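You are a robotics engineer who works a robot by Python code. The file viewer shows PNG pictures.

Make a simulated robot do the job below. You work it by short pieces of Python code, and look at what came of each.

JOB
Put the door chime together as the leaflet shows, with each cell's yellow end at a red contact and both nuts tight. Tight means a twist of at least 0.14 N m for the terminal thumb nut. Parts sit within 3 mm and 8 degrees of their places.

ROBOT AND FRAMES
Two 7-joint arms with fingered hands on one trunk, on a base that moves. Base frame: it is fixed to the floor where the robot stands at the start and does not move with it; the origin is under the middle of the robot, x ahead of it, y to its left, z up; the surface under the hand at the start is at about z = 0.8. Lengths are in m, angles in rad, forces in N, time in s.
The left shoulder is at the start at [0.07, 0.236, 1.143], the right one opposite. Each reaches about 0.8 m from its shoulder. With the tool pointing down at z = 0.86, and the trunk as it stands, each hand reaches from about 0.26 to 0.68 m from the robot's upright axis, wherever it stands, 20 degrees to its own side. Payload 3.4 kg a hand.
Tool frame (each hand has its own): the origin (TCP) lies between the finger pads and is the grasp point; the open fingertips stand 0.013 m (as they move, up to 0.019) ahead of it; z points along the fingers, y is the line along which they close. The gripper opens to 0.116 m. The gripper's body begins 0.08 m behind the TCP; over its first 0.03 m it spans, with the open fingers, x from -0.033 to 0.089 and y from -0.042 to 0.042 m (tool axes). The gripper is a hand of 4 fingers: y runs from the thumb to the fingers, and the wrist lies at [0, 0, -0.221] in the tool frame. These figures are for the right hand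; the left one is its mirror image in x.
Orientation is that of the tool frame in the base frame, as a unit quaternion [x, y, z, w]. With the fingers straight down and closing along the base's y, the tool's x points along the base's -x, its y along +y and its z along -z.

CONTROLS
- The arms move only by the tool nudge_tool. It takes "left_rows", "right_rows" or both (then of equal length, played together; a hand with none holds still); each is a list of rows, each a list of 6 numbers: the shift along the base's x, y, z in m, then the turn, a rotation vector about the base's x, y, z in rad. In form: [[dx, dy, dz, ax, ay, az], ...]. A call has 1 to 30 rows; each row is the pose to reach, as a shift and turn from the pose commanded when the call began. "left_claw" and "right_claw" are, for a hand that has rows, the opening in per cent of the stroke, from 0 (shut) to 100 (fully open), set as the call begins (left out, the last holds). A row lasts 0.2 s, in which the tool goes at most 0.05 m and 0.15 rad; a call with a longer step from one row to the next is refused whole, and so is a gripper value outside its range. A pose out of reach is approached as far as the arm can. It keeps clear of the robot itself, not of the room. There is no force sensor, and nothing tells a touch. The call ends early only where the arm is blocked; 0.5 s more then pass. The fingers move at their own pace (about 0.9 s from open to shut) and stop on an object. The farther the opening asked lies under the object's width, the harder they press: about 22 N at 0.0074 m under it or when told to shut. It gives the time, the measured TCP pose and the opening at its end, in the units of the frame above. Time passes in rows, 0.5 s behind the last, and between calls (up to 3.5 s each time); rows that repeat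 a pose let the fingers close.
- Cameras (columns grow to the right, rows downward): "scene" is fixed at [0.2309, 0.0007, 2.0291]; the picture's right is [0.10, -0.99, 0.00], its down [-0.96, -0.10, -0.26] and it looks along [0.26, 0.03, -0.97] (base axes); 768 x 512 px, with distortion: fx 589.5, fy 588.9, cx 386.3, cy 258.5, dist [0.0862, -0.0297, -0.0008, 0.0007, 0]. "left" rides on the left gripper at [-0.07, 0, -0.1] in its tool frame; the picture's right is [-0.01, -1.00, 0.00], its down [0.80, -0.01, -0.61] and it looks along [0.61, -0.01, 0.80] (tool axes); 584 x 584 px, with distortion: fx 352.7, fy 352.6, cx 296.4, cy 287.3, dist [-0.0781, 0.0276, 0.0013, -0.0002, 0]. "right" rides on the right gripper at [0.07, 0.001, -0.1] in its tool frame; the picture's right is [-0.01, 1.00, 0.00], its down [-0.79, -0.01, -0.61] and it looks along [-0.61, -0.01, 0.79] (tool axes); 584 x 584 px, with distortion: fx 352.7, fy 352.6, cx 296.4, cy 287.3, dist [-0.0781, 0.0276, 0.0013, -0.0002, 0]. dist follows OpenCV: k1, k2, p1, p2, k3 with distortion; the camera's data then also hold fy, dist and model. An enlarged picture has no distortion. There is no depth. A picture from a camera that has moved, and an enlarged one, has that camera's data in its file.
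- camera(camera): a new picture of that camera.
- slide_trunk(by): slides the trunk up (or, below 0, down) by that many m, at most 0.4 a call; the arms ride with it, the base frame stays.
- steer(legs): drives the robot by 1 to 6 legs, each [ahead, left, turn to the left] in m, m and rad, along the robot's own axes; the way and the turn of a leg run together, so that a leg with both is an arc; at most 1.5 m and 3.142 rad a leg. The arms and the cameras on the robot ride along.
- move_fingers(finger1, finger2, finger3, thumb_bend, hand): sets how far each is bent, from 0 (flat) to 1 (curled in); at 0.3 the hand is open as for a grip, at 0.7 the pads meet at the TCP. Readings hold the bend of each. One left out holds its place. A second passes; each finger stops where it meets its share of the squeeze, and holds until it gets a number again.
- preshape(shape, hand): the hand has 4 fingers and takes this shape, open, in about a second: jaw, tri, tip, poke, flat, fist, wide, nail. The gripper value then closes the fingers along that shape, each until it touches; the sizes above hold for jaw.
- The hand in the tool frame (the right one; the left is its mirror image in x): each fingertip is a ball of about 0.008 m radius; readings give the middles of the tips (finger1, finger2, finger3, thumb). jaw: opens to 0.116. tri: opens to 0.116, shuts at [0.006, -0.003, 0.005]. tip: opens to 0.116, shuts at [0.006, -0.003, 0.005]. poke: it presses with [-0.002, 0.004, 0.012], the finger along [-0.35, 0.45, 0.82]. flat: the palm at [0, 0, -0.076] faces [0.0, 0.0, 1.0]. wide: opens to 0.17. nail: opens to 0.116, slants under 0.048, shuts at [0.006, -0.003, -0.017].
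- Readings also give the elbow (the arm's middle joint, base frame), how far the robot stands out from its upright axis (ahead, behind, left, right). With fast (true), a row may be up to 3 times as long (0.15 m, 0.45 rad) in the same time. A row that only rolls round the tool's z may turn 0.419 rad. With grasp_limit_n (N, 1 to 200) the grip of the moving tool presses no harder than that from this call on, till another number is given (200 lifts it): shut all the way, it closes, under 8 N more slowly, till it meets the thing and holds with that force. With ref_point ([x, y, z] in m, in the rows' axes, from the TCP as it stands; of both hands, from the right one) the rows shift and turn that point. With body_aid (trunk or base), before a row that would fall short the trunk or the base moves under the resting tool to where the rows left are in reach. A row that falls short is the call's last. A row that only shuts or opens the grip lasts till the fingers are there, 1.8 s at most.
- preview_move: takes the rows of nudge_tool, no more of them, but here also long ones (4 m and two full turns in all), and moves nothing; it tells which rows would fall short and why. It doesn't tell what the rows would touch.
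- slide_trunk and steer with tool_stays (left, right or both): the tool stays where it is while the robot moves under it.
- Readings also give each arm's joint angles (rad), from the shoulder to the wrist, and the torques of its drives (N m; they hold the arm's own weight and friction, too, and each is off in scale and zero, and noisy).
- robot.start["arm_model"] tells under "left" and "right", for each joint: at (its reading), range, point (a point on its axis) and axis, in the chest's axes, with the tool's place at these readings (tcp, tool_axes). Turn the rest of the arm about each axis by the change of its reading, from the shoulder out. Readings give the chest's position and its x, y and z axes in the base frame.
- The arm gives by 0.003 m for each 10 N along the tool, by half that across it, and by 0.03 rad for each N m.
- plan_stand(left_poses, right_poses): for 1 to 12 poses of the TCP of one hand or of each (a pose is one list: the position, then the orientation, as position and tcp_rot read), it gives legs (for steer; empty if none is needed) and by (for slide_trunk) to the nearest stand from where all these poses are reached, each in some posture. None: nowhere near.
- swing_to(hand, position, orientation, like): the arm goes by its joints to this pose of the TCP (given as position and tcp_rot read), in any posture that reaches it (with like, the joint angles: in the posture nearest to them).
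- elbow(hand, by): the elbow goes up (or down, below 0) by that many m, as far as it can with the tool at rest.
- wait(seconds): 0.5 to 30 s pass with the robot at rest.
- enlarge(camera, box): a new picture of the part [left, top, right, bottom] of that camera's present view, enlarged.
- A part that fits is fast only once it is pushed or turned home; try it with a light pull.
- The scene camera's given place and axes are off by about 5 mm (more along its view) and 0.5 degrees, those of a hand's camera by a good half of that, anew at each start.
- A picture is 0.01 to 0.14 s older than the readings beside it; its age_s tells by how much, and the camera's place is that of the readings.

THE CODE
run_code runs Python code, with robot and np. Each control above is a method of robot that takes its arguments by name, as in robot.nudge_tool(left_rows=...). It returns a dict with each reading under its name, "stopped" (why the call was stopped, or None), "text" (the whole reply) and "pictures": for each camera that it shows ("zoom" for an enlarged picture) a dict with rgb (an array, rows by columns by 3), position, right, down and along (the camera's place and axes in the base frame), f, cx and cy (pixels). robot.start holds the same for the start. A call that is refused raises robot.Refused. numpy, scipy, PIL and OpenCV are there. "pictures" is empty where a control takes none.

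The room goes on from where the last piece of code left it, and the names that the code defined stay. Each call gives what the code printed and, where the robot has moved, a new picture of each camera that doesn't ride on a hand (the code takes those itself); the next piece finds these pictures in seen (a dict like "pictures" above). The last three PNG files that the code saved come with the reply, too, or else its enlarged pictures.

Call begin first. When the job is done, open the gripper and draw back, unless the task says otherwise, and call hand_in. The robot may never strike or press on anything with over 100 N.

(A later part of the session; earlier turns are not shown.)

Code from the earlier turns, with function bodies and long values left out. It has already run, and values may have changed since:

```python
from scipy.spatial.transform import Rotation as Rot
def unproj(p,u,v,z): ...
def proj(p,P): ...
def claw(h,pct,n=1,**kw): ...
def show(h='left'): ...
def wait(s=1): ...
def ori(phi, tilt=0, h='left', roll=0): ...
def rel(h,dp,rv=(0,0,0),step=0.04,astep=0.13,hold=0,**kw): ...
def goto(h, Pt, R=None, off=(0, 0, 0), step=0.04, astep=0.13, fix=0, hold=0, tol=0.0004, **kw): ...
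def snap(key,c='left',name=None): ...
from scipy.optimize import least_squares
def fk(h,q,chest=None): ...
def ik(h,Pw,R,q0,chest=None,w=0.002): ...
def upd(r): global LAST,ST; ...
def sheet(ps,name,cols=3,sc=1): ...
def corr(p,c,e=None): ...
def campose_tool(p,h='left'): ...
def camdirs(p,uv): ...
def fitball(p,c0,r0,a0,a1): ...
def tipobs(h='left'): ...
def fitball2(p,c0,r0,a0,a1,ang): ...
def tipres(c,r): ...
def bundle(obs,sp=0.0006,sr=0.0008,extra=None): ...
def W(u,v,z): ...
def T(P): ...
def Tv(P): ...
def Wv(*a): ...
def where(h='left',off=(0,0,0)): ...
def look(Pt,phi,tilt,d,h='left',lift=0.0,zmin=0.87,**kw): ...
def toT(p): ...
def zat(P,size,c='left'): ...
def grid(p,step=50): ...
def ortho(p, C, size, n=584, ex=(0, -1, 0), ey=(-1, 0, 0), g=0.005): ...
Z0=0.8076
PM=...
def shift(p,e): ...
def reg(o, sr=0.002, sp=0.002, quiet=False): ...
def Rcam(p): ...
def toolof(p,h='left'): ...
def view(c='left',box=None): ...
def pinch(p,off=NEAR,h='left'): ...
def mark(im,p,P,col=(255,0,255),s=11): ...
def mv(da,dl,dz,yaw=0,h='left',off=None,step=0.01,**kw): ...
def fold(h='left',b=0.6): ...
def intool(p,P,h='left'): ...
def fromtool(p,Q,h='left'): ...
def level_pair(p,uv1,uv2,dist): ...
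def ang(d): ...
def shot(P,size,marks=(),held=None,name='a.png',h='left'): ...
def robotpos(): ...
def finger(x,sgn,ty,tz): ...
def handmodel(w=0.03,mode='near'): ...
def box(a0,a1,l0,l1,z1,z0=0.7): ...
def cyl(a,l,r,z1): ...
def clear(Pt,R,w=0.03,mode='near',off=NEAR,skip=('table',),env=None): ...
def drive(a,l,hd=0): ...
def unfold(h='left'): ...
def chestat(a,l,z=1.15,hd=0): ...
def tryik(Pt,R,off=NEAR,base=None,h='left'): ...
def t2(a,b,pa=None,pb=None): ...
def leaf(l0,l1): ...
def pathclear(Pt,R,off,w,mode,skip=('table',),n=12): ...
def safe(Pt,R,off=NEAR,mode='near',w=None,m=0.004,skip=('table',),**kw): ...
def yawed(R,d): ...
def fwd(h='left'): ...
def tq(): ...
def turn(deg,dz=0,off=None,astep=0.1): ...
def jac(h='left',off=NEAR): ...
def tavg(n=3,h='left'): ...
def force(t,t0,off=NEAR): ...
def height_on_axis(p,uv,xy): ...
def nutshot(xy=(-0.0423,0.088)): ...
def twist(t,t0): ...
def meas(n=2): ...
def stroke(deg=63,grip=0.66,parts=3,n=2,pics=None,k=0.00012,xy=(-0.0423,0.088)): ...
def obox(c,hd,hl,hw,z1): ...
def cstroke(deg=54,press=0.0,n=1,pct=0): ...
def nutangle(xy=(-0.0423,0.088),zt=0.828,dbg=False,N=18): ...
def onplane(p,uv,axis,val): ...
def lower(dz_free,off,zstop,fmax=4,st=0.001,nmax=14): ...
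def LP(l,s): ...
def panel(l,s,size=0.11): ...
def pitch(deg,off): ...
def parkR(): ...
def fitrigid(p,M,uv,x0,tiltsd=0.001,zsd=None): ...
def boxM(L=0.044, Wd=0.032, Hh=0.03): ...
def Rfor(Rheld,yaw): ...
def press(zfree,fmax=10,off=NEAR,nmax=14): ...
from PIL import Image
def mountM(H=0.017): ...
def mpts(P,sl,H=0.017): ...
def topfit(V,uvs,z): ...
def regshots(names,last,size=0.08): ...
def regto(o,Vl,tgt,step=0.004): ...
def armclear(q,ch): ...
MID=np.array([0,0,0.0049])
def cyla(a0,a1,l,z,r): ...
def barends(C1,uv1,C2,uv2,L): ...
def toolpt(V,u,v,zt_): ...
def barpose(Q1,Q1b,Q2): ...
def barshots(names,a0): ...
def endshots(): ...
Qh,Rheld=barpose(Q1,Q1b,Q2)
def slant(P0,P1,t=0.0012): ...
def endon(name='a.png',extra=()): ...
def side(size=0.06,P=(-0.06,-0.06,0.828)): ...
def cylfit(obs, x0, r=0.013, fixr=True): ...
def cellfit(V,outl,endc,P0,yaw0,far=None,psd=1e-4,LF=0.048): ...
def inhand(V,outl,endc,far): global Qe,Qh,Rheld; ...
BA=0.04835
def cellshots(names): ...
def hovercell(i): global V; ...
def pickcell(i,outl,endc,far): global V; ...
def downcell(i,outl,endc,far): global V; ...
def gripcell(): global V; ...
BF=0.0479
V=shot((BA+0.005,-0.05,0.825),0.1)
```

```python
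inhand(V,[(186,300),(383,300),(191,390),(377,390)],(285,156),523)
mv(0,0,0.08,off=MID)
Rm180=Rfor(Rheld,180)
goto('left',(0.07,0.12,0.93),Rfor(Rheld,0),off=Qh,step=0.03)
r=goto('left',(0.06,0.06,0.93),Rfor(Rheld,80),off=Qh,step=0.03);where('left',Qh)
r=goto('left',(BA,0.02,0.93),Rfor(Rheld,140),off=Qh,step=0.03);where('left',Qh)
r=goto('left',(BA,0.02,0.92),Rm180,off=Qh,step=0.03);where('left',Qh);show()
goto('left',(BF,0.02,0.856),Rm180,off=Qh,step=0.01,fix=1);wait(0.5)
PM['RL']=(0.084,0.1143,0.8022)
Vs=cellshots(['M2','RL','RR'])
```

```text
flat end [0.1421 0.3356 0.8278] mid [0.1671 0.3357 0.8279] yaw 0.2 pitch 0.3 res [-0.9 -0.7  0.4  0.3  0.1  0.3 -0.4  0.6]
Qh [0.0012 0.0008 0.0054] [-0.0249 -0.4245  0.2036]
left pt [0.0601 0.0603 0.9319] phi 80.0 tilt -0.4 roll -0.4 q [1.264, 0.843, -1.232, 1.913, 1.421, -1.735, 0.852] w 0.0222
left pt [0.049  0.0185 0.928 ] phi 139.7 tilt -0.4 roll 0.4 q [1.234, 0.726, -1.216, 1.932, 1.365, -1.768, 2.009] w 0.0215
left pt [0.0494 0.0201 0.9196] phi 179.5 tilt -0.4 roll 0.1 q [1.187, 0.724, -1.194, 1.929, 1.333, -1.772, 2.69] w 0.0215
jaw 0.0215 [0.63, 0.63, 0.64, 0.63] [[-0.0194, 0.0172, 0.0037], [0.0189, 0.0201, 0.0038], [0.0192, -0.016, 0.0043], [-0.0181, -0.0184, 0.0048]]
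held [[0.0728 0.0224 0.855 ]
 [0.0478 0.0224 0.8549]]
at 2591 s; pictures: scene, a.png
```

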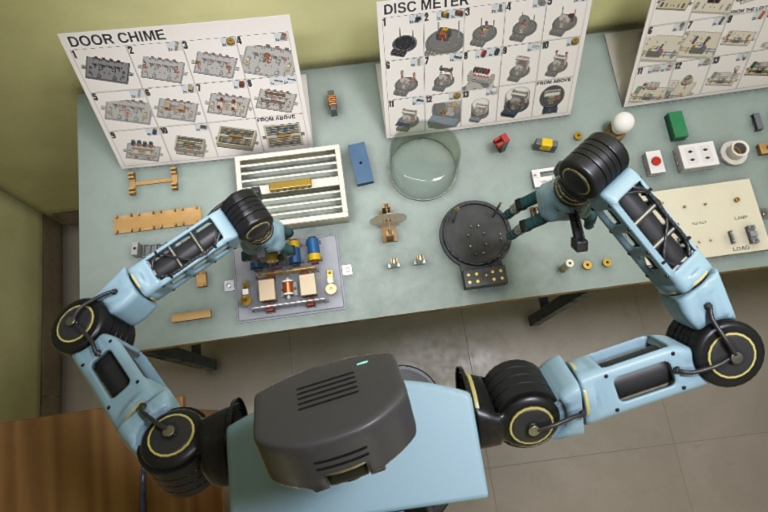

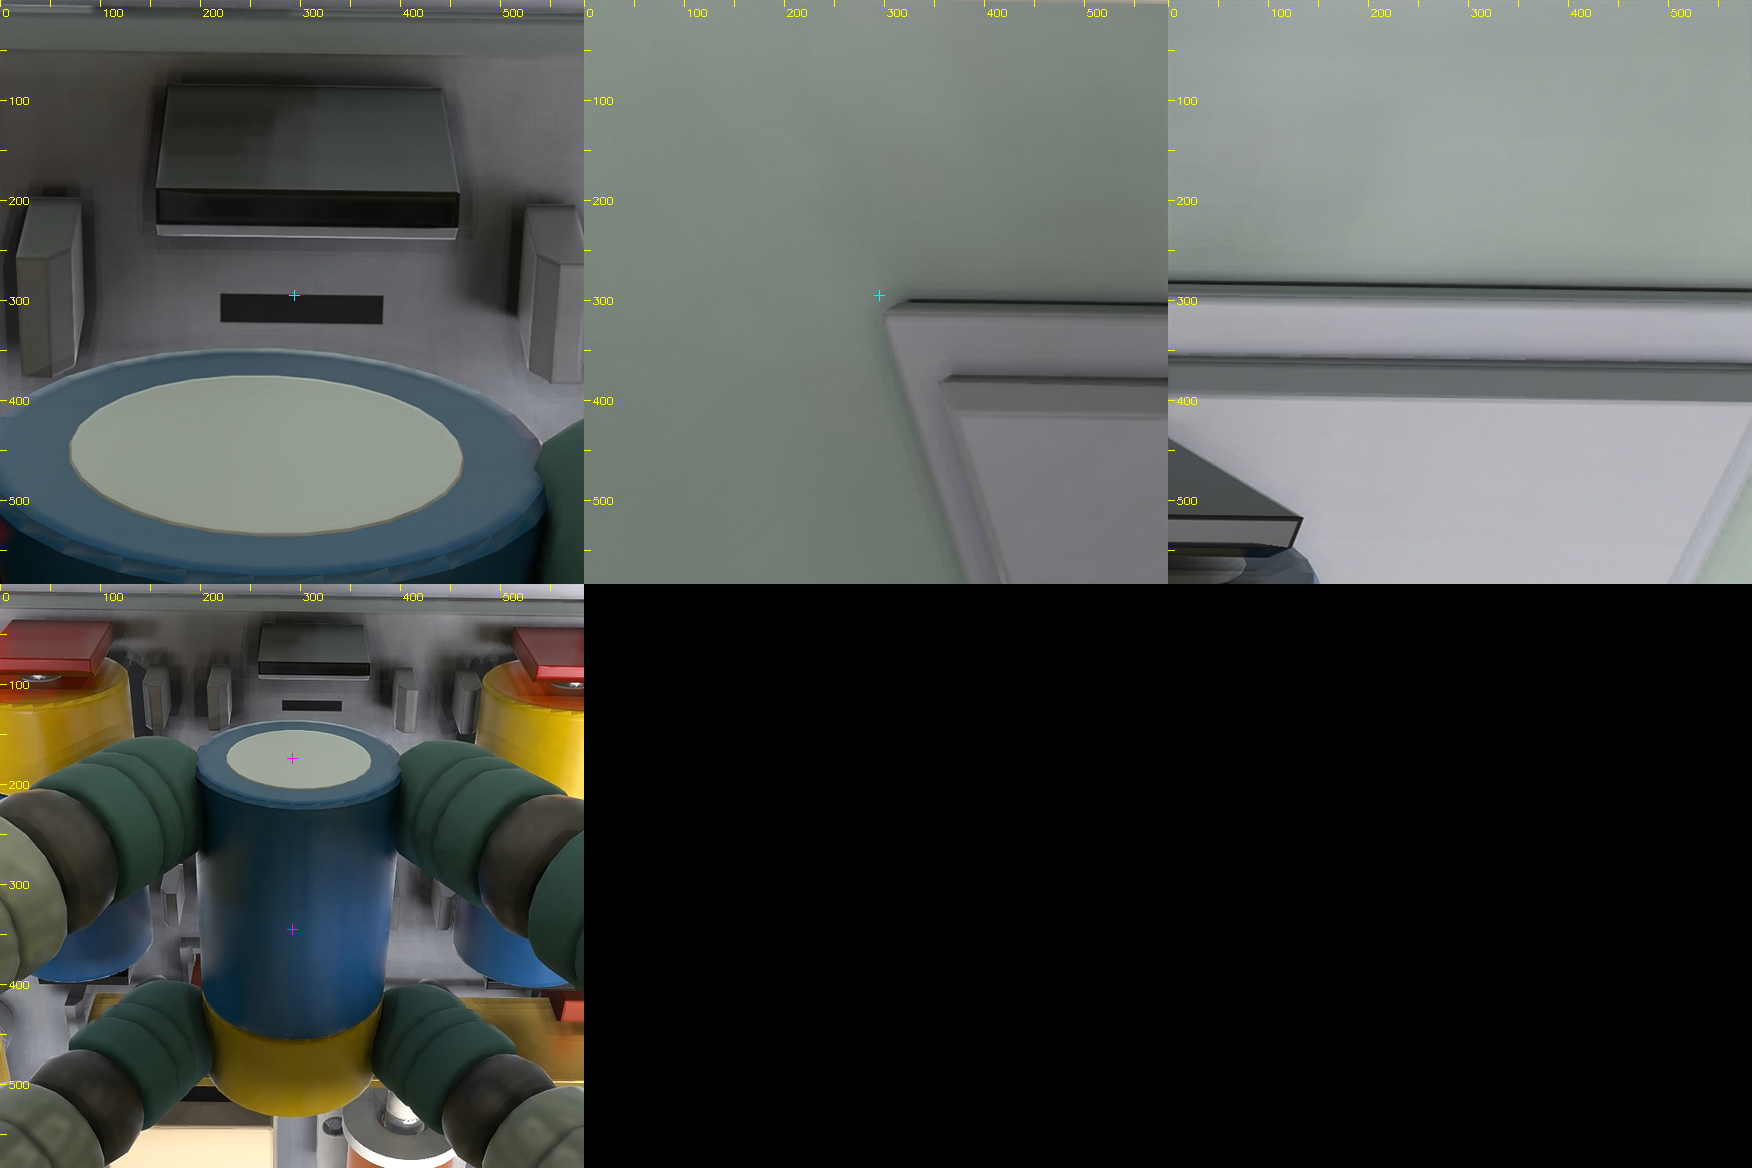

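```python
inhand(Vs[-1],[(200,300),(393,300),(205,390),(385,390)],(299,175),532)
d=regto([(Vs[0],301,309,'M2'),(Vs[1],300,311,'RL')],Vs[-1],(0.048,0.020,0.843))
Rc=toolof(Vs[-1])[1]*Rheld;yw=np.degrees(np.arctan2(*(-Rc.apply([1,0,0]))[1::-1]));print(yw)
mv(d[0],d[1],d[2],yaw=-yw*0.7,off=Qh,step=0.004);wait(0.5)
PM['kB1']=(0.0768,0.028,0.8076);PM['kB2']=(0.0768,0.012,0.8076)
Vs=cellshots(['M2','RL'])
```

```text
flat end [0.0722 0.0216 0.8541] mid [0.0472 0.0218 0.8544] yaw 179.6 pitch 0.6 res [-0.3 -0.5 -0.9 -0.8 -0.2  0.7 -1.1  1. ]
Qh [0.0018 0.0003 0.0059] [ 0.2151 -1.1137 -0.3193]
reg [ 0.0007  0.0005 -0.0006 -0.0004 -0.     -0.0011] res mm [-0.02  0.06  0.02 -0.06]
held at [0.0479 0.0223 0.8537] [  0.8946   0.0314 179.5436]
d [ 0.0001 -0.0023 -0.0107]
-0.391146776874002
held [[0.0722 0.0206 0.8425]
 [0.0472 0.0206 0.8429]]
at 2593 s; pictures: scene, a.png
```

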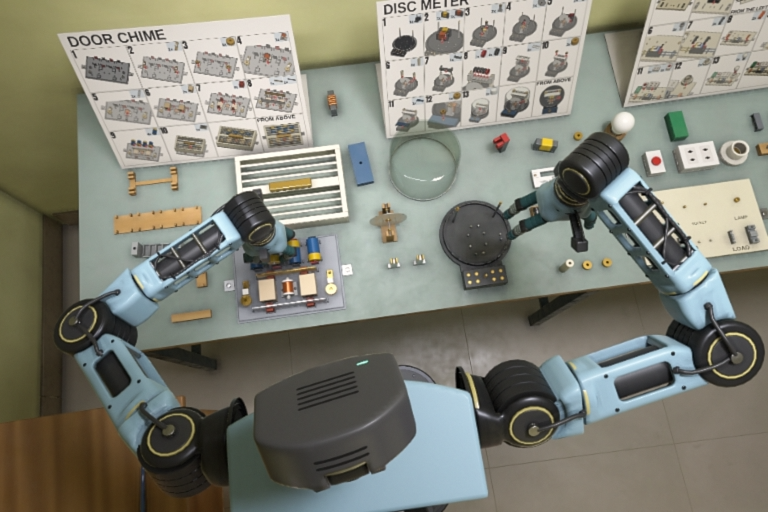

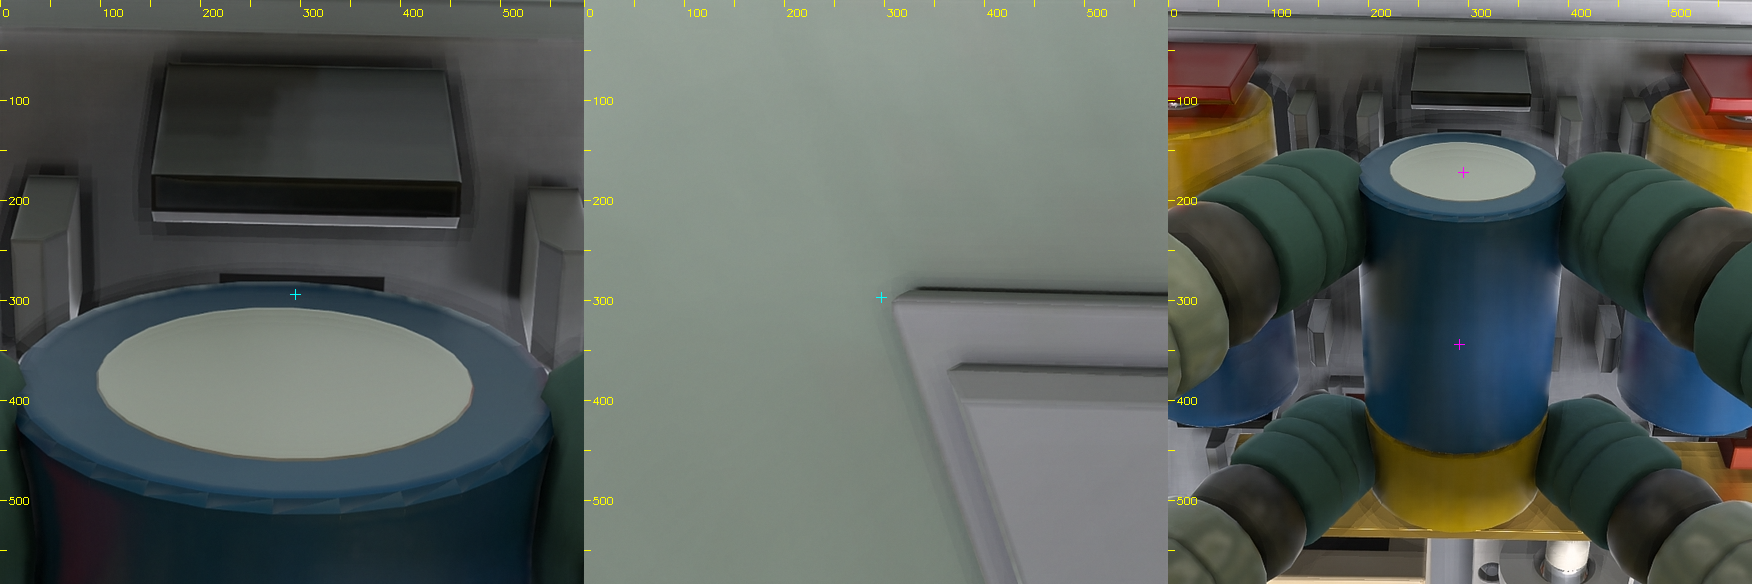

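```python
d=regto([(Vs[0],302,290,'M2'),(Vs[1],308,300,'RL')],Vs[-1],(0.0477,0.020,0.836))
mv(d[0],d[1],0,off=Qh,step=0.004)
F=lower(d[2],Qh,0.8275,fmax=1.5,st=0.0015,nmax=8);show()
Vs=cellshots(['M2','RL'])
```

```text
reg [ 0.      0.0005  0.0006 -0.0005  0.     -0.0017] res mm [-0.02  0.09  0.02 -0.09]
held at [0.0473 0.021  0.8435] [  -1.158     0.0065 -179.9653]
d [ 0.0004 -0.001  -0.0075]
0.8333 F [ 1.4 -0.3  0. ] | 0.8314 F [-0.3  0.2  0.1] | 0.8296 F [ 1.2 -0.3  0.2] | 0.8284 F [-0.7 -0.1  0.2] | 0.8268 F [-0.8 -0.3  0.3] | 
jaw 0.0219 [0.63, 0.63, 0.64, 0.63] [[-0.0194, 0.0172, 0.0037], [0.0189, 0.0201, 0.0038], [0.0192, -0.016, 0.0043], [-0.0177, -0.0176, 0.004]]
held [[0.0726 0.0195 0.8264]
 [0.0476 0.0194 0.8268]]
at 2604 s; pictures: scene, a.png
```

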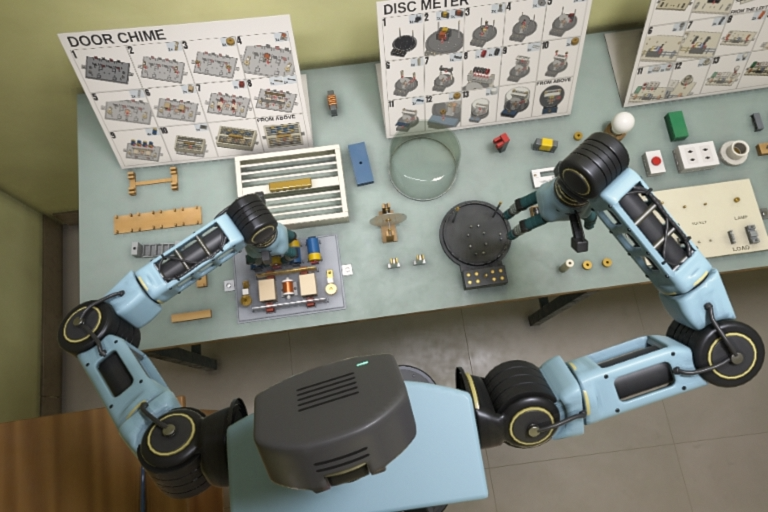

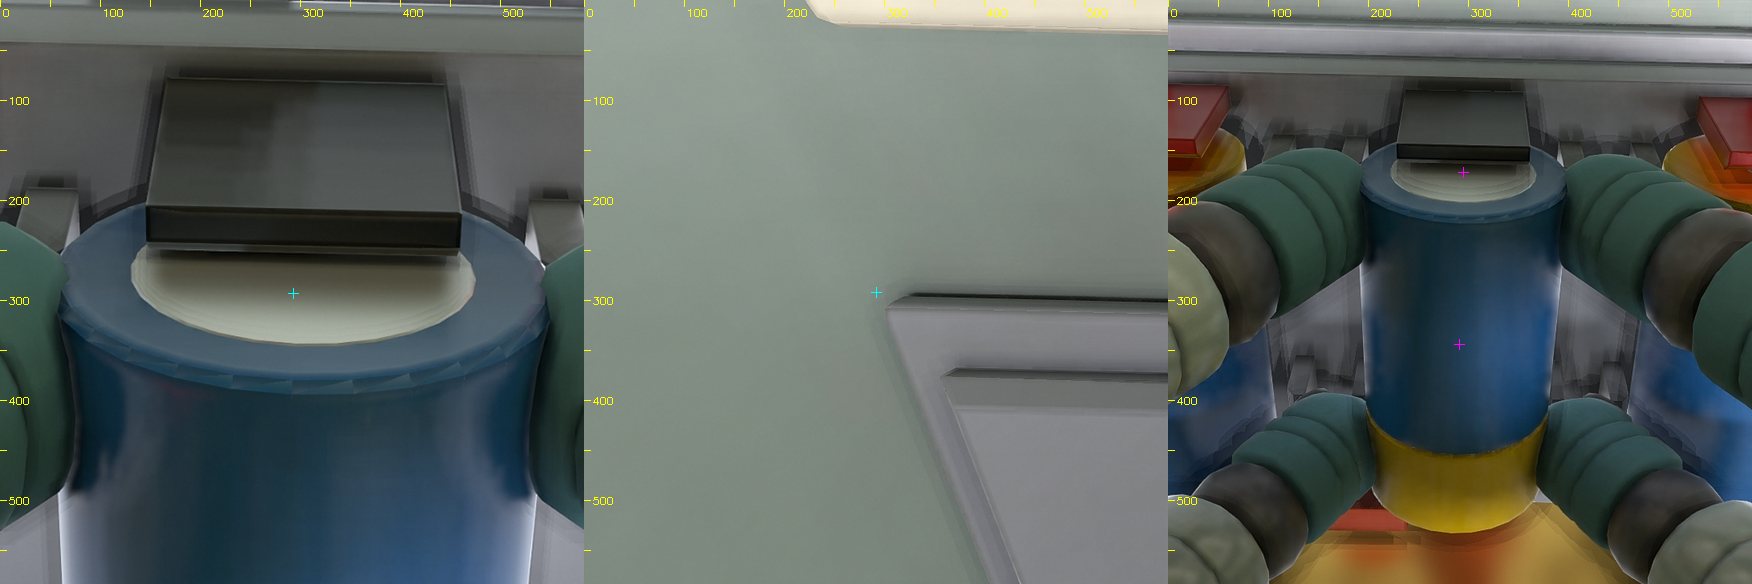

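```python
t0=tavg(2).mean(0)
claw('left',25,4,grasp_limit_n=200);wait(0.5);show();print(force(tavg(2).mean(0),t0))
V=shot((BA+0.005,0.02,0.825),0.1)
```

```text
jaw 0.0267 [0.62, 0.6, 0.62, 0.61] [[-0.0191, 0.0208, 0.0038], [0.0188, 0.0219, 0.0037], [0.0197, -0.0201, 0.0037], [-0.0188, -0.0207, 0.0052]]
[ 2.8948  0.3976 -0.1934]
at 2608 s; pictures: scene, a.png
```

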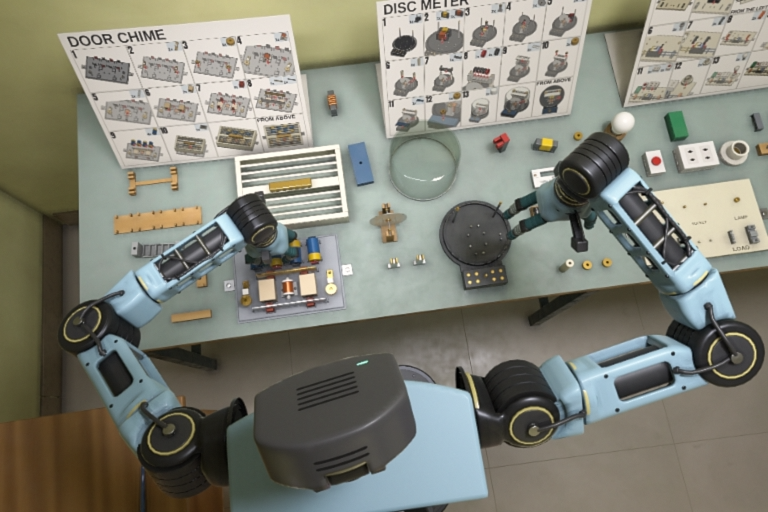

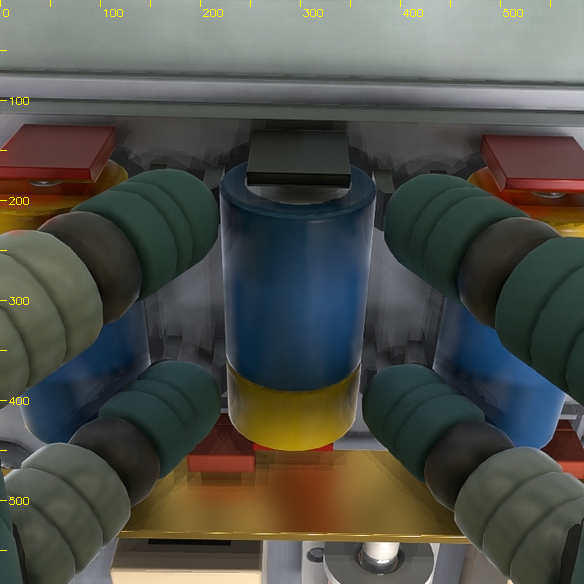

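```python
mv(0,0,0.026,off=MID,step=0.003)
goto('left',(BA,0.02,0.853),None,off=MID,step=0.005)
claw('left',0,3);wait(0.5);press(0.843,fmax=10,off=MID)
mv(0,0,0.04,off=MID)
claw('left',100,3)
goto('left',(0.0,0.0,0.96),ori(180,0),off=MID,step=0.03);wait(0.5)
V1=view();Image.fromarray(V1['rgb']).save('a.png')
V2=shot((BA,0.0,0.82),0.18,name='b.png')
V3=shot((-0.03,0.0,0.82),0.22,name='c.png')
```

```text
0.8401 0.7 | 0.8401 1.3 | 0.8409 3.1 | 0.8409 3.5 | 0.8409 5.4 | 0.8408 7.6 | 0.8408 10.2 |
at 2629 s; pictures: scene, a.png, b.png, c.png
```

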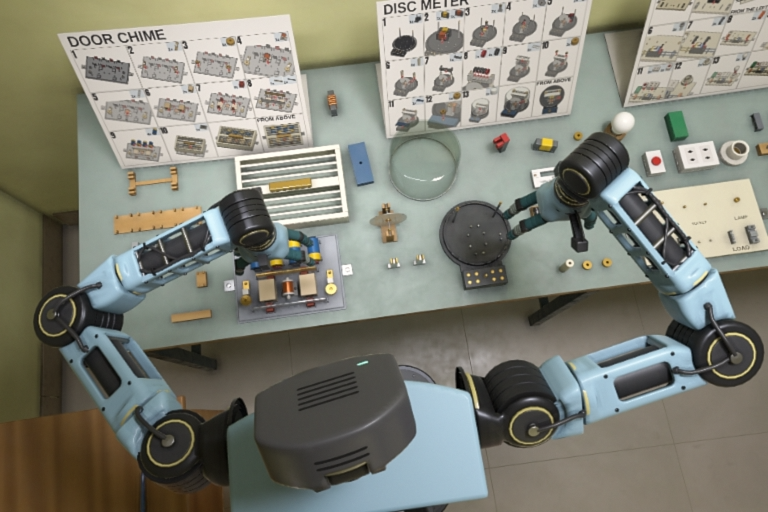

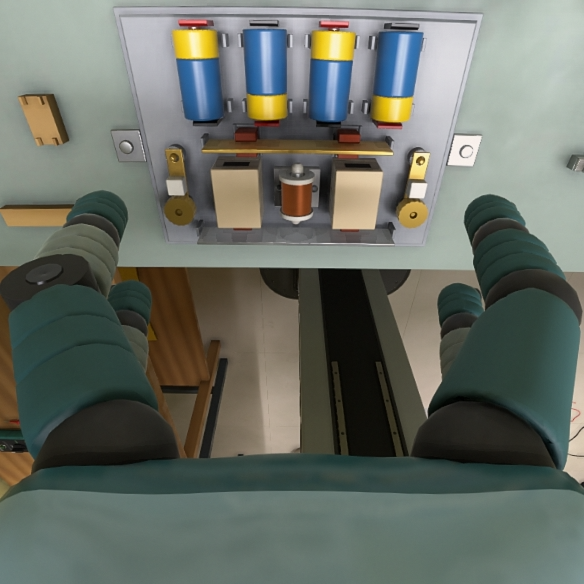

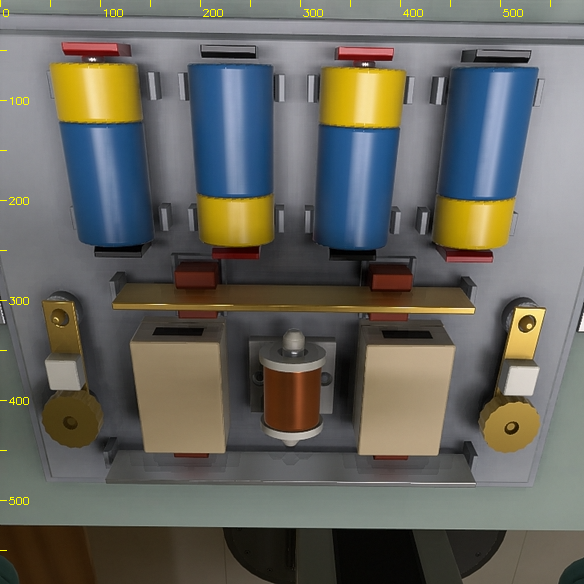

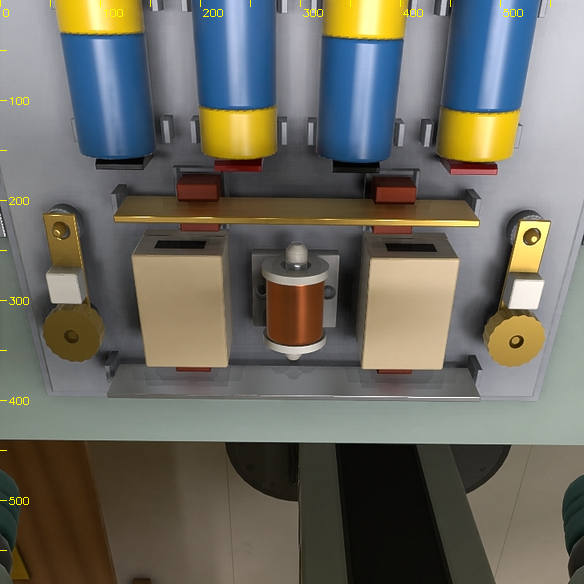

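```python
goto('left',(0.0,0.04,0.98),ori(110,0),off=MID,step=0.03)
goto('left',(0.0,0.1,0.98),ori(40,0),off=MID,step=0.03)
goto('left',(0.0,0.25,0.98),ori(0,0),off=MID,step=0.03);wait(0.5)
for nm,b in [('a',[205,105,320,165]),('b',[110,110,225,175]),('c',[215,225,365,330])]:
    r=robot.enlarge(camera='scene',box=b);Image.fromarray(r['pictures']['zoom']['rgb']).save(nm+'.png')
```

```text
at 2636 s; pictures: scene, a.png, b.png, c.png
```

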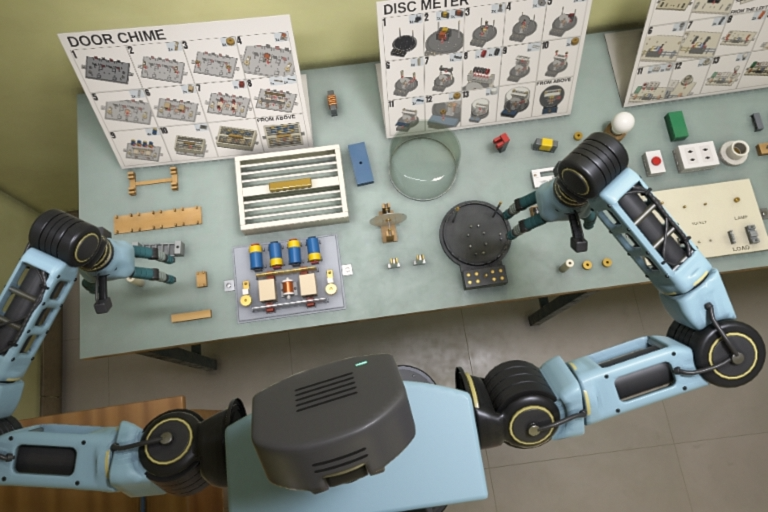

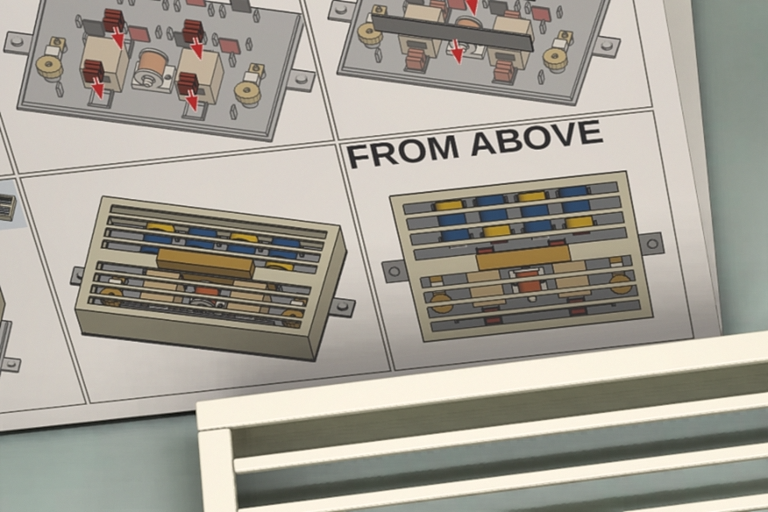

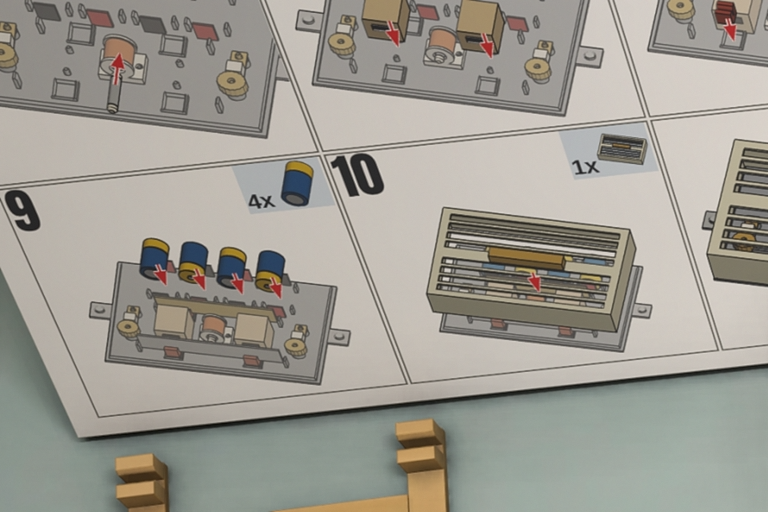

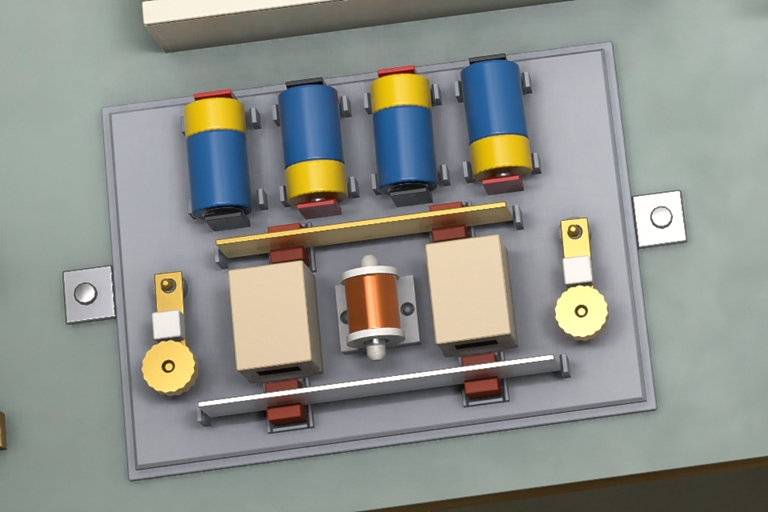

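```python
print(clear((0.2,-0.03,1.0),ori(0,0),0.116,'all',MID)[:3])
goto('left',(0.1,0.08,1.0),ori(0,0),off=MID,step=0.03)
goto('left',(0.2,-0.03,1.0),ori(0,10),off=MID,step=0.03);wait(0.5);where('left',MID)
V1=view();Image.fromarray(grid(V1)).save('a.png')
```

```text
[(0.1354, 'handle'), (0.1493, 'cover'), (0.1521, 'leafC')]
left pt [ 0.1987 -0.0313  1.0003] phi 0.1 tilt 10.2 roll -0.0 q [1.504, 0.351, -1.29, 1.272, 1.29, -1.682, -0.696] w 0.1143
at 2640 s; pictures: scene, a.png
```

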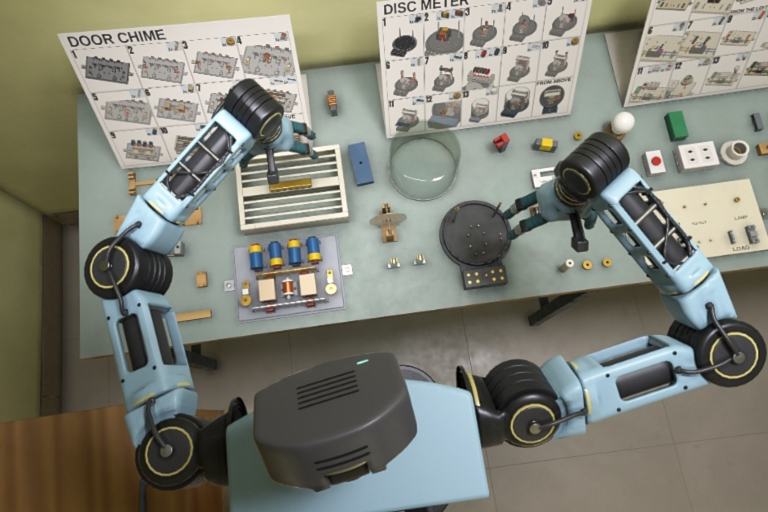

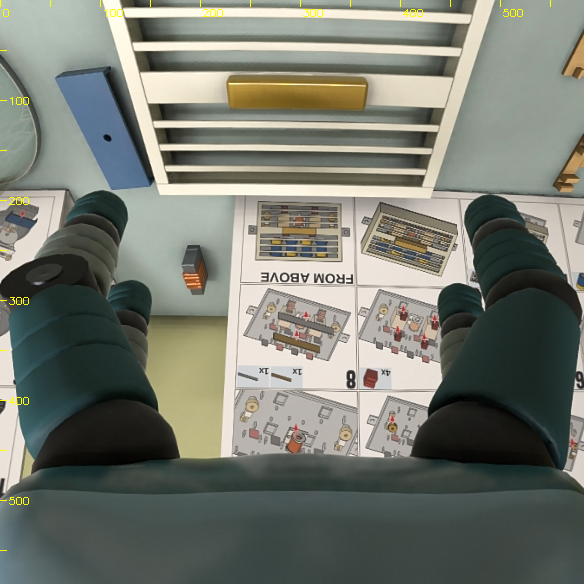

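```python
Za=view('left',[238,180,358,300]);Zb=view('left',[352,180,472,300]);Zc=view('left',[238,275,358,395])
sheet([np.ascontiguousarray(z['rgb'][::-1,::-1]) for z in (Za,Zb,Zc)],'b.png',3)
goto('left',(0.12,-0.03,1.0),ori(0,0),off=MID,step=0.03);wait(0.5);where('left',MID)
V1=view();Image.fromarray(grid(V1)).save('a.png')
```

```text
left pt [ 0.1182 -0.0322  0.9987] phi 0.0 tilt 0.1 roll 0.2 q [1.461, 0.447, -1.265, 1.508, 1.452, -1.812, -0.536] w 0.1143
at 2642 s; pictures: scene, b.png, a.png
```

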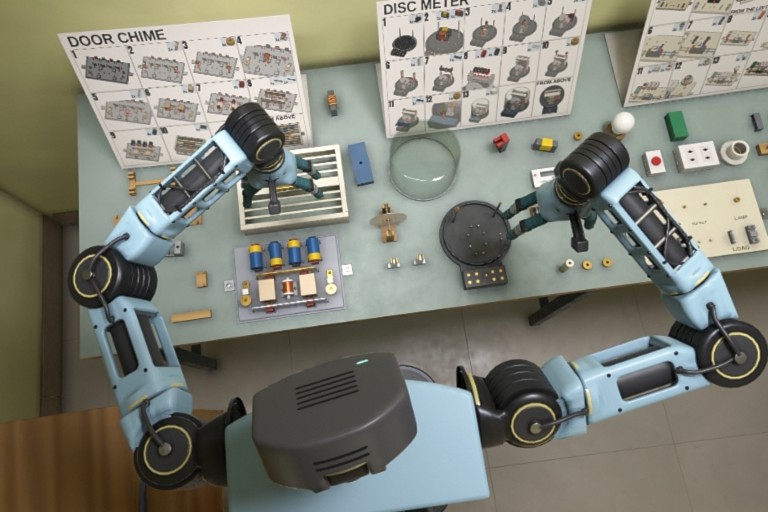

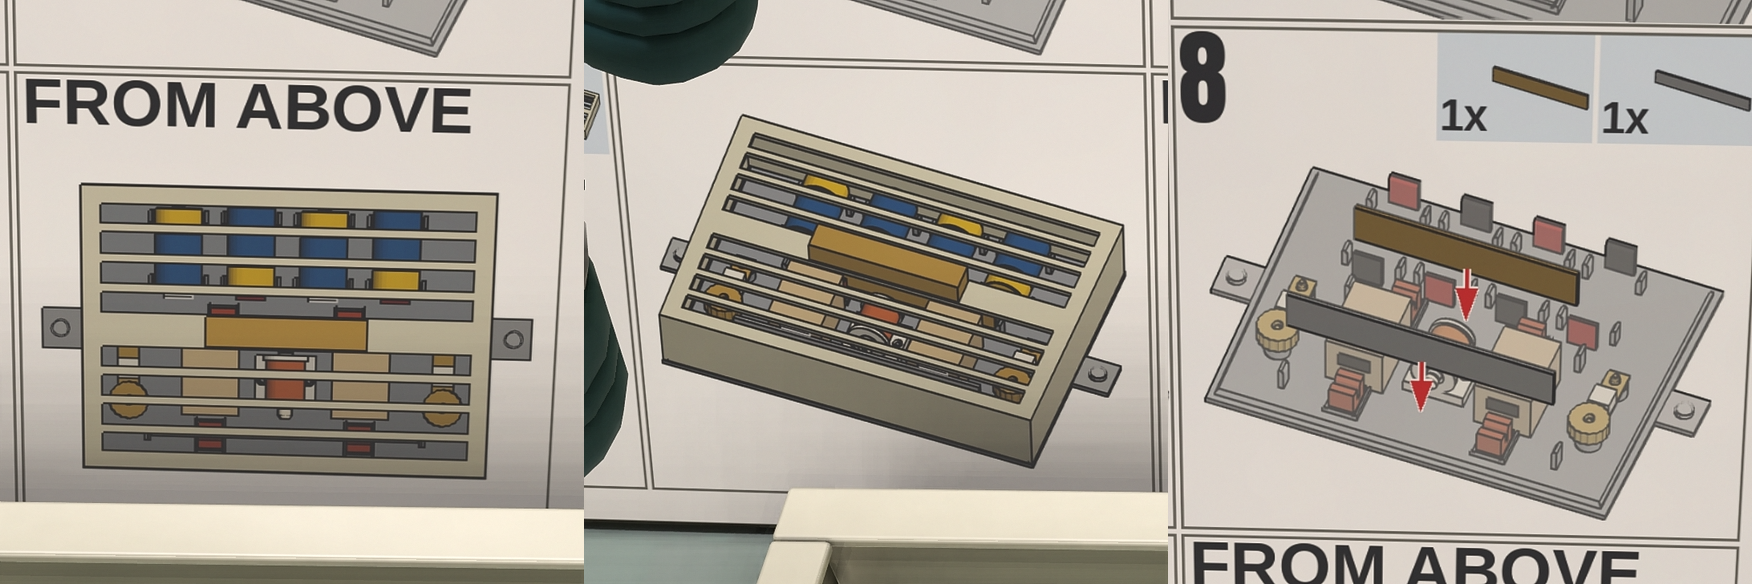

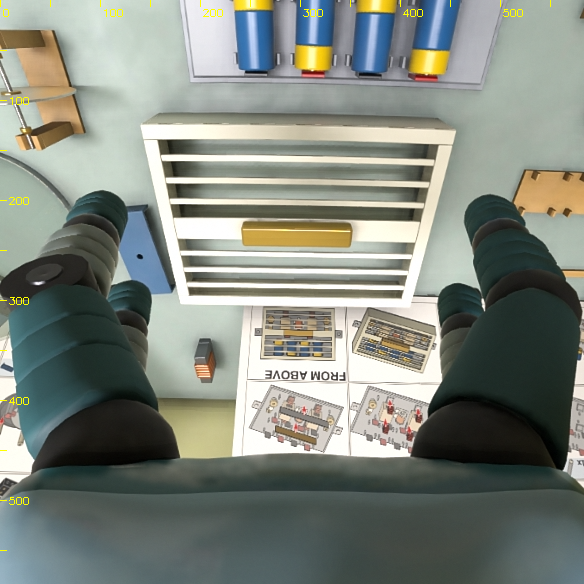

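```python
def zpx(u,v,r=25,c='left'):
    z=view(c,[u-r,v-r,u+r,v+r]);z['im']=grid(z);return z
A1=[zpx(*p) for p in [(148,122),(450,127),(182,300),(410,305),(250,233),(345,235)]]
sheet([z['im'] for z in A1],'a.png',3)
A1r=[zat(PM[n],0.035) for n in ('RR','RL')]
ims=[]
for z,n in zip(A1r,('RR','RL')):
    im=grid(z);mark(im,z,[PM[n]],(0,255,255));ims.append(im)
sheet(ims,'b.png',2)
```

```text
at 2642 s; pictures: a.png, b.png
```

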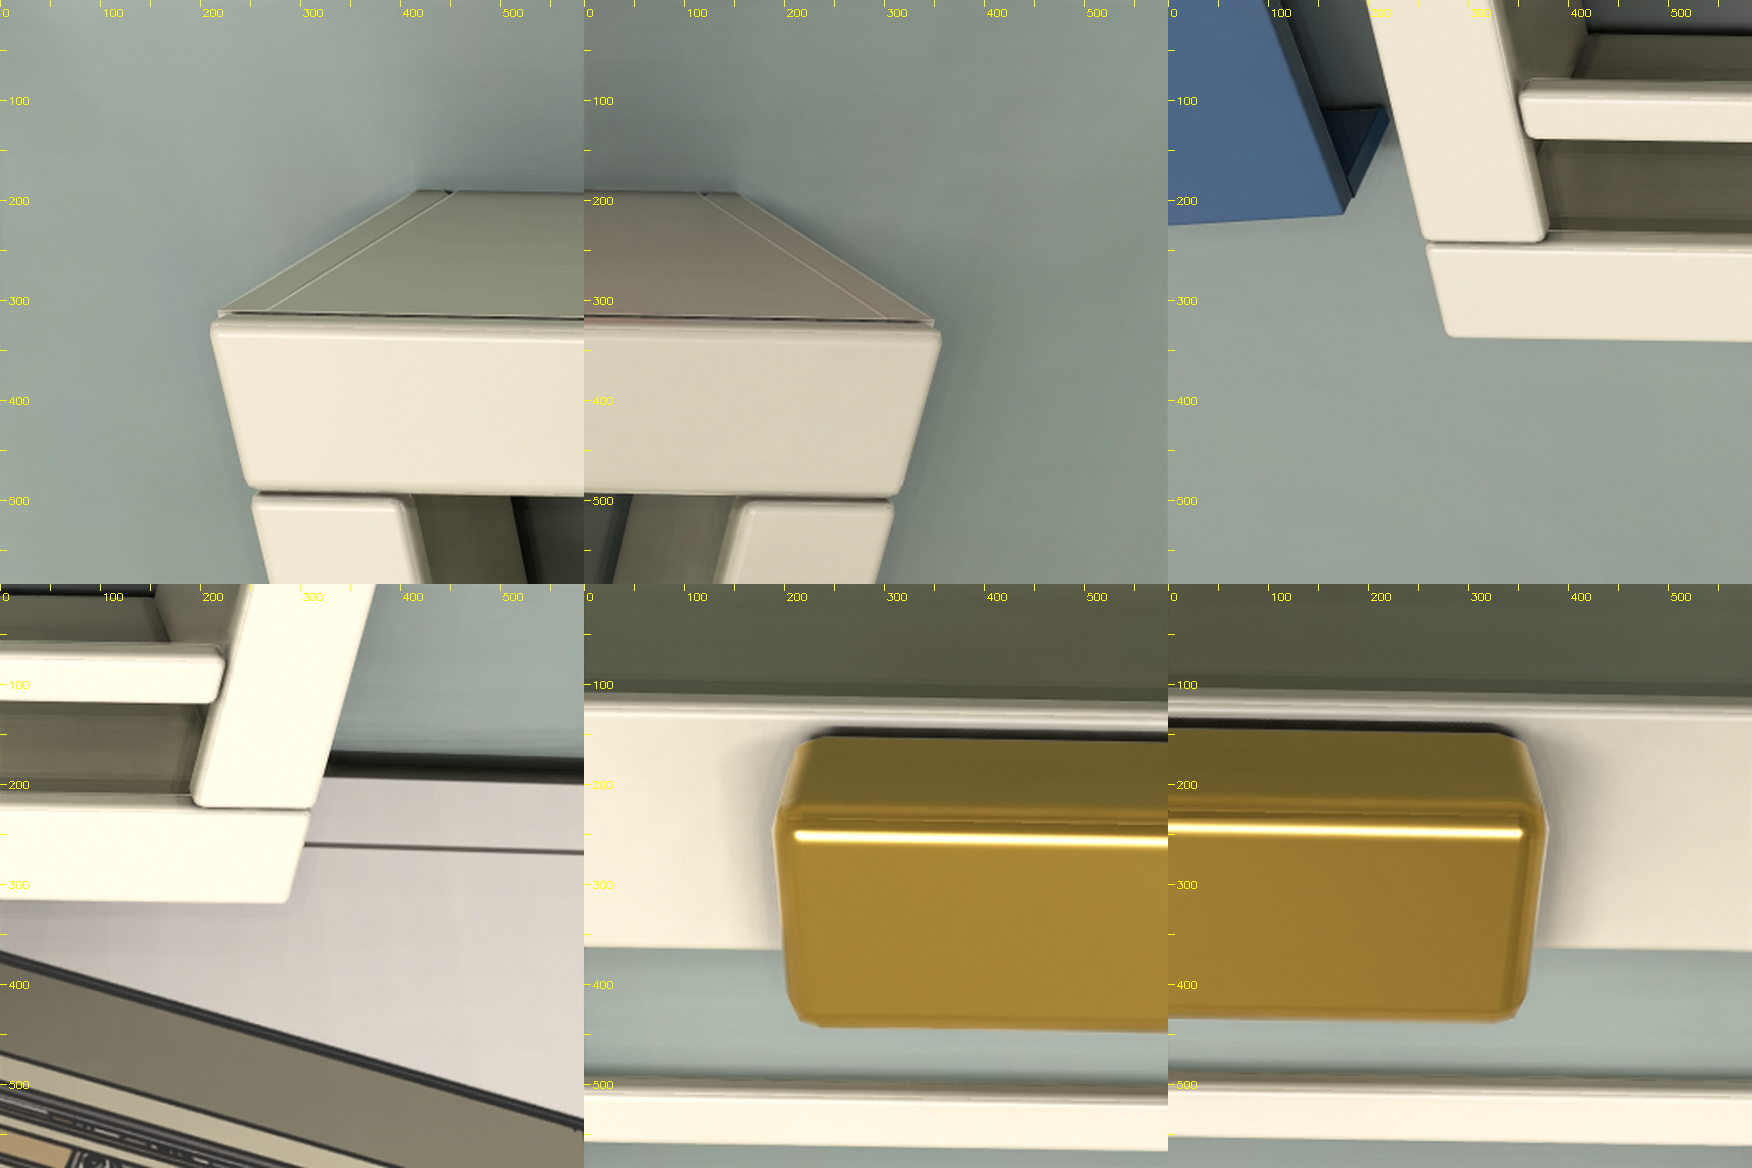

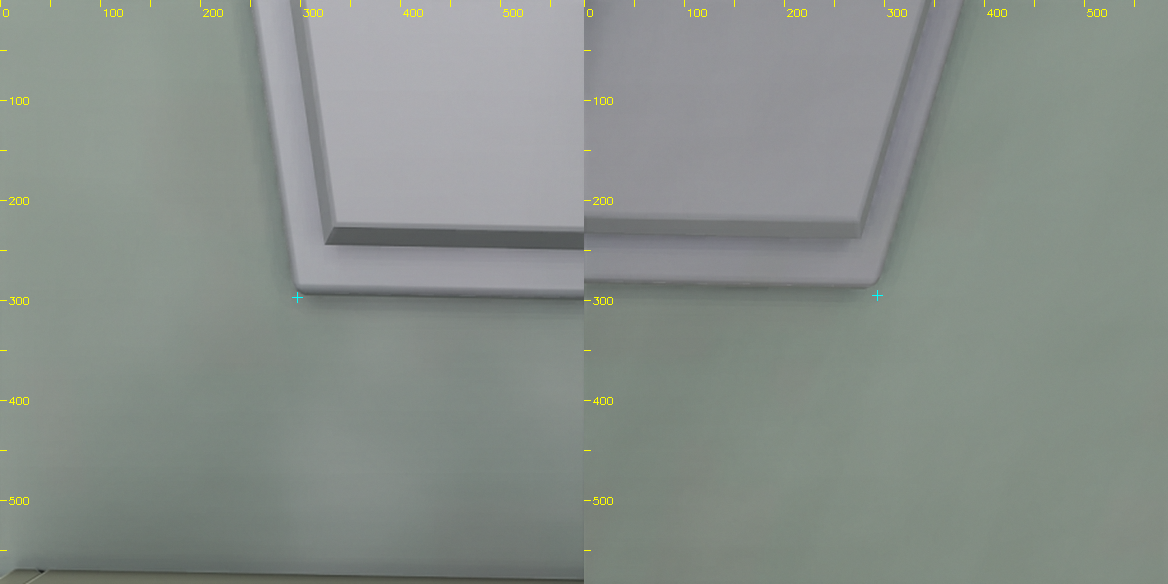

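```python
e=reg([(A1r[0],297,294,'RR'),(A1r[1],293,288,'RL')])
B=[shift(z,e) for z in A1]
obs=[(0,417,190,(-1,-1,0)),(1,154,193,(-1,1,0)),(0,210,322,(-1,-1,1)),(1,358,332,(-1,1,1)),(2,279,336,(1,-1,1)),(3,289,319,(1,1,1))]
def cpts(x,s): return Rot.from_euler('z',x[2]).apply([s[0]*x[3],s[1]*x[4],s[2]*x[5]])+[x[0],x[1],0.8]
s=least_squares(lambda x:np.concatenate([proj(B[i],cpts(x,sg))[0]-(u,v) for i,u,v,sg in obs]),[0.19,-0.03,0,0.084,0.114,0.045],x_scale=0.001)
print(s.x,np.degrees(s.x[2]),s.fun.round(1));CV=s.x.copy()
print('wall',unproj(B[0],417,190,0.8),unproj(B[0],448,191,0.8),unproj(B[1],154,193,0.8),unproj(B[1],120,193,0.8))
zt=0.8+CV[5]
print('handle base',unproj(B[4],212,154,zt),unproj(B[5],358,150,zt))
for zz in (0.858,0.862,0.866,0.87):
    print(zz,unproj(B[4],188,240,zz),unproj(B[5],382,238,zz),unproj(B[4],205,440,zz),unproj(B[5],355,438,zz))
R_=[shift(z,e) for z in A1r]
print('rim top',unproj(R_[0],335,224,Z0),unproj(R_[1],274,219,Z0),'rim chamfer foot',unproj(R_[0],325,244,0.806),unproj(R_[1],276,238,0.806))
```

```text
reg [ 0.0003 -0.      0.0003  0.0001 -0.0001 -0.0009] res mm [-0.   -0.03  0.    0.04]
[ 0.1903 -0.0297  0.0002  0.0841  0.1141  0.0422] 0.01385592825247388 [ 0.3  1.3 -1.3  1.1 -1.9 -0.4  3.8 -0.6  2.2  0.1 -3.6 -1.6]
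wall [ 0.1061 -0.1439  0.8   ] [ 0.1061 -0.1416  0.8   ] [0.106  0.0845 0.8   ] [0.1061 0.0819 0.8   ]
handle base [ 0.1827 -0.0749  0.8422] [0.1826 0.0152 0.8422]
0.858 [ 0.1813 -0.0744  0.858 ] [0.1813 0.0148 0.858 ] [ 0.1971 -0.0745  0.858 ] [0.1972 0.0147 0.858 ]
0.862 [ 0.1792 -0.0738  0.862 ] [0.1791 0.0141 0.862 ] [ 0.1948 -0.0738  0.862 ] [0.1948 0.014  0.862 ]
0.866 [ 0.177  -0.0731  0.866 ] [0.177  0.0134 0.866 ] [ 0.1924 -0.0731  0.866 ] [0.1925 0.0133 0.866 ]
0.87 [ 0.1749 -0.0724  0.87  ] [0.1749 0.0126 0.87  ] [ 0.19   -0.0724  0.87  ] [0.1901 0.0125 0.87  ]
rim top [ 0.0784 -0.1089  0.8076] [0.0783 0.1084 0.8076] rim chamfer foot [ 0.08   -0.1103  0.806 ] [0.0799 0.1098 0.806 ]
at 2642 s; pictures: none, as the robot has not moved
```

```python
HC=np.array([0.1903,-0.0297,0.8422])
print(clear((HC[0],HC[1],0.8515),ori(90,0),0.028,'all',MID)[:5])
goto('left',(0.14,-0.03,0.95),ori(45,0),off=MID,step=0.03,left_claw=27)
goto('left',(HC[0],HC[1],0.92),ori(90,0),off=MID,step=0.03)
goto('left',(HC[0],HC[1],0.875),ori(90,0),off=MID,step=0.01,fix=1);wait(0.5);where('left',MID);show()
V1=view();im=grid(V1)
CC={'tFL':(-1,1,1),'tRL':(1,1,1),'tFR':(-1,-1,1),'tRR':(1,-1,1)}
mark(im,V1,[cpts(CV,s) for s in CC.values()],(0,255,255));Image.fromarray(im).save('a.png')
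Vs=[shot(cpts(CV,CC[n]),0.04,marks=[cpts(CV,CC[n])],name=None) for n in ('tFL','tRL')]+[shot((HC[0],HC[1]-0.005,0.856),0.11,marks=[(HC[0]+s*0.008,HC[1]+t*0.045,0.856) for s in (-1,1) for t in (-1,1)],held=MID,name=None)]
sheet([v['im'] for v in Vs],'b.png',3)
```

```text
[(-0.0057, 'handle'), (0.0008, 'cover'), (0.076, 'plate'), (0.0822, 'leafC'), (0.1114, 'blue')]
left pt [ 0.1907 -0.0293  0.8763] phi 89.9 tilt 0.2 roll 0.0 q [1.278, 0.248, -1.3, 1.028, 1.223, -1.587, 0.737] w 0.0315
jaw 0.0315 [0.59, 0.59, 0.59, 0.59] [[-0.0188, 0.0245, 0.0048], [0.0187, 0.0233, 0.0043], [0.0194, -0.0219, 0.0053], [-0.0192, -0.0239, 0.0031]]
held [ 0.1902 -0.0283  0.8756]
at 2649 s; pictures: scene, a.png, b.png
```

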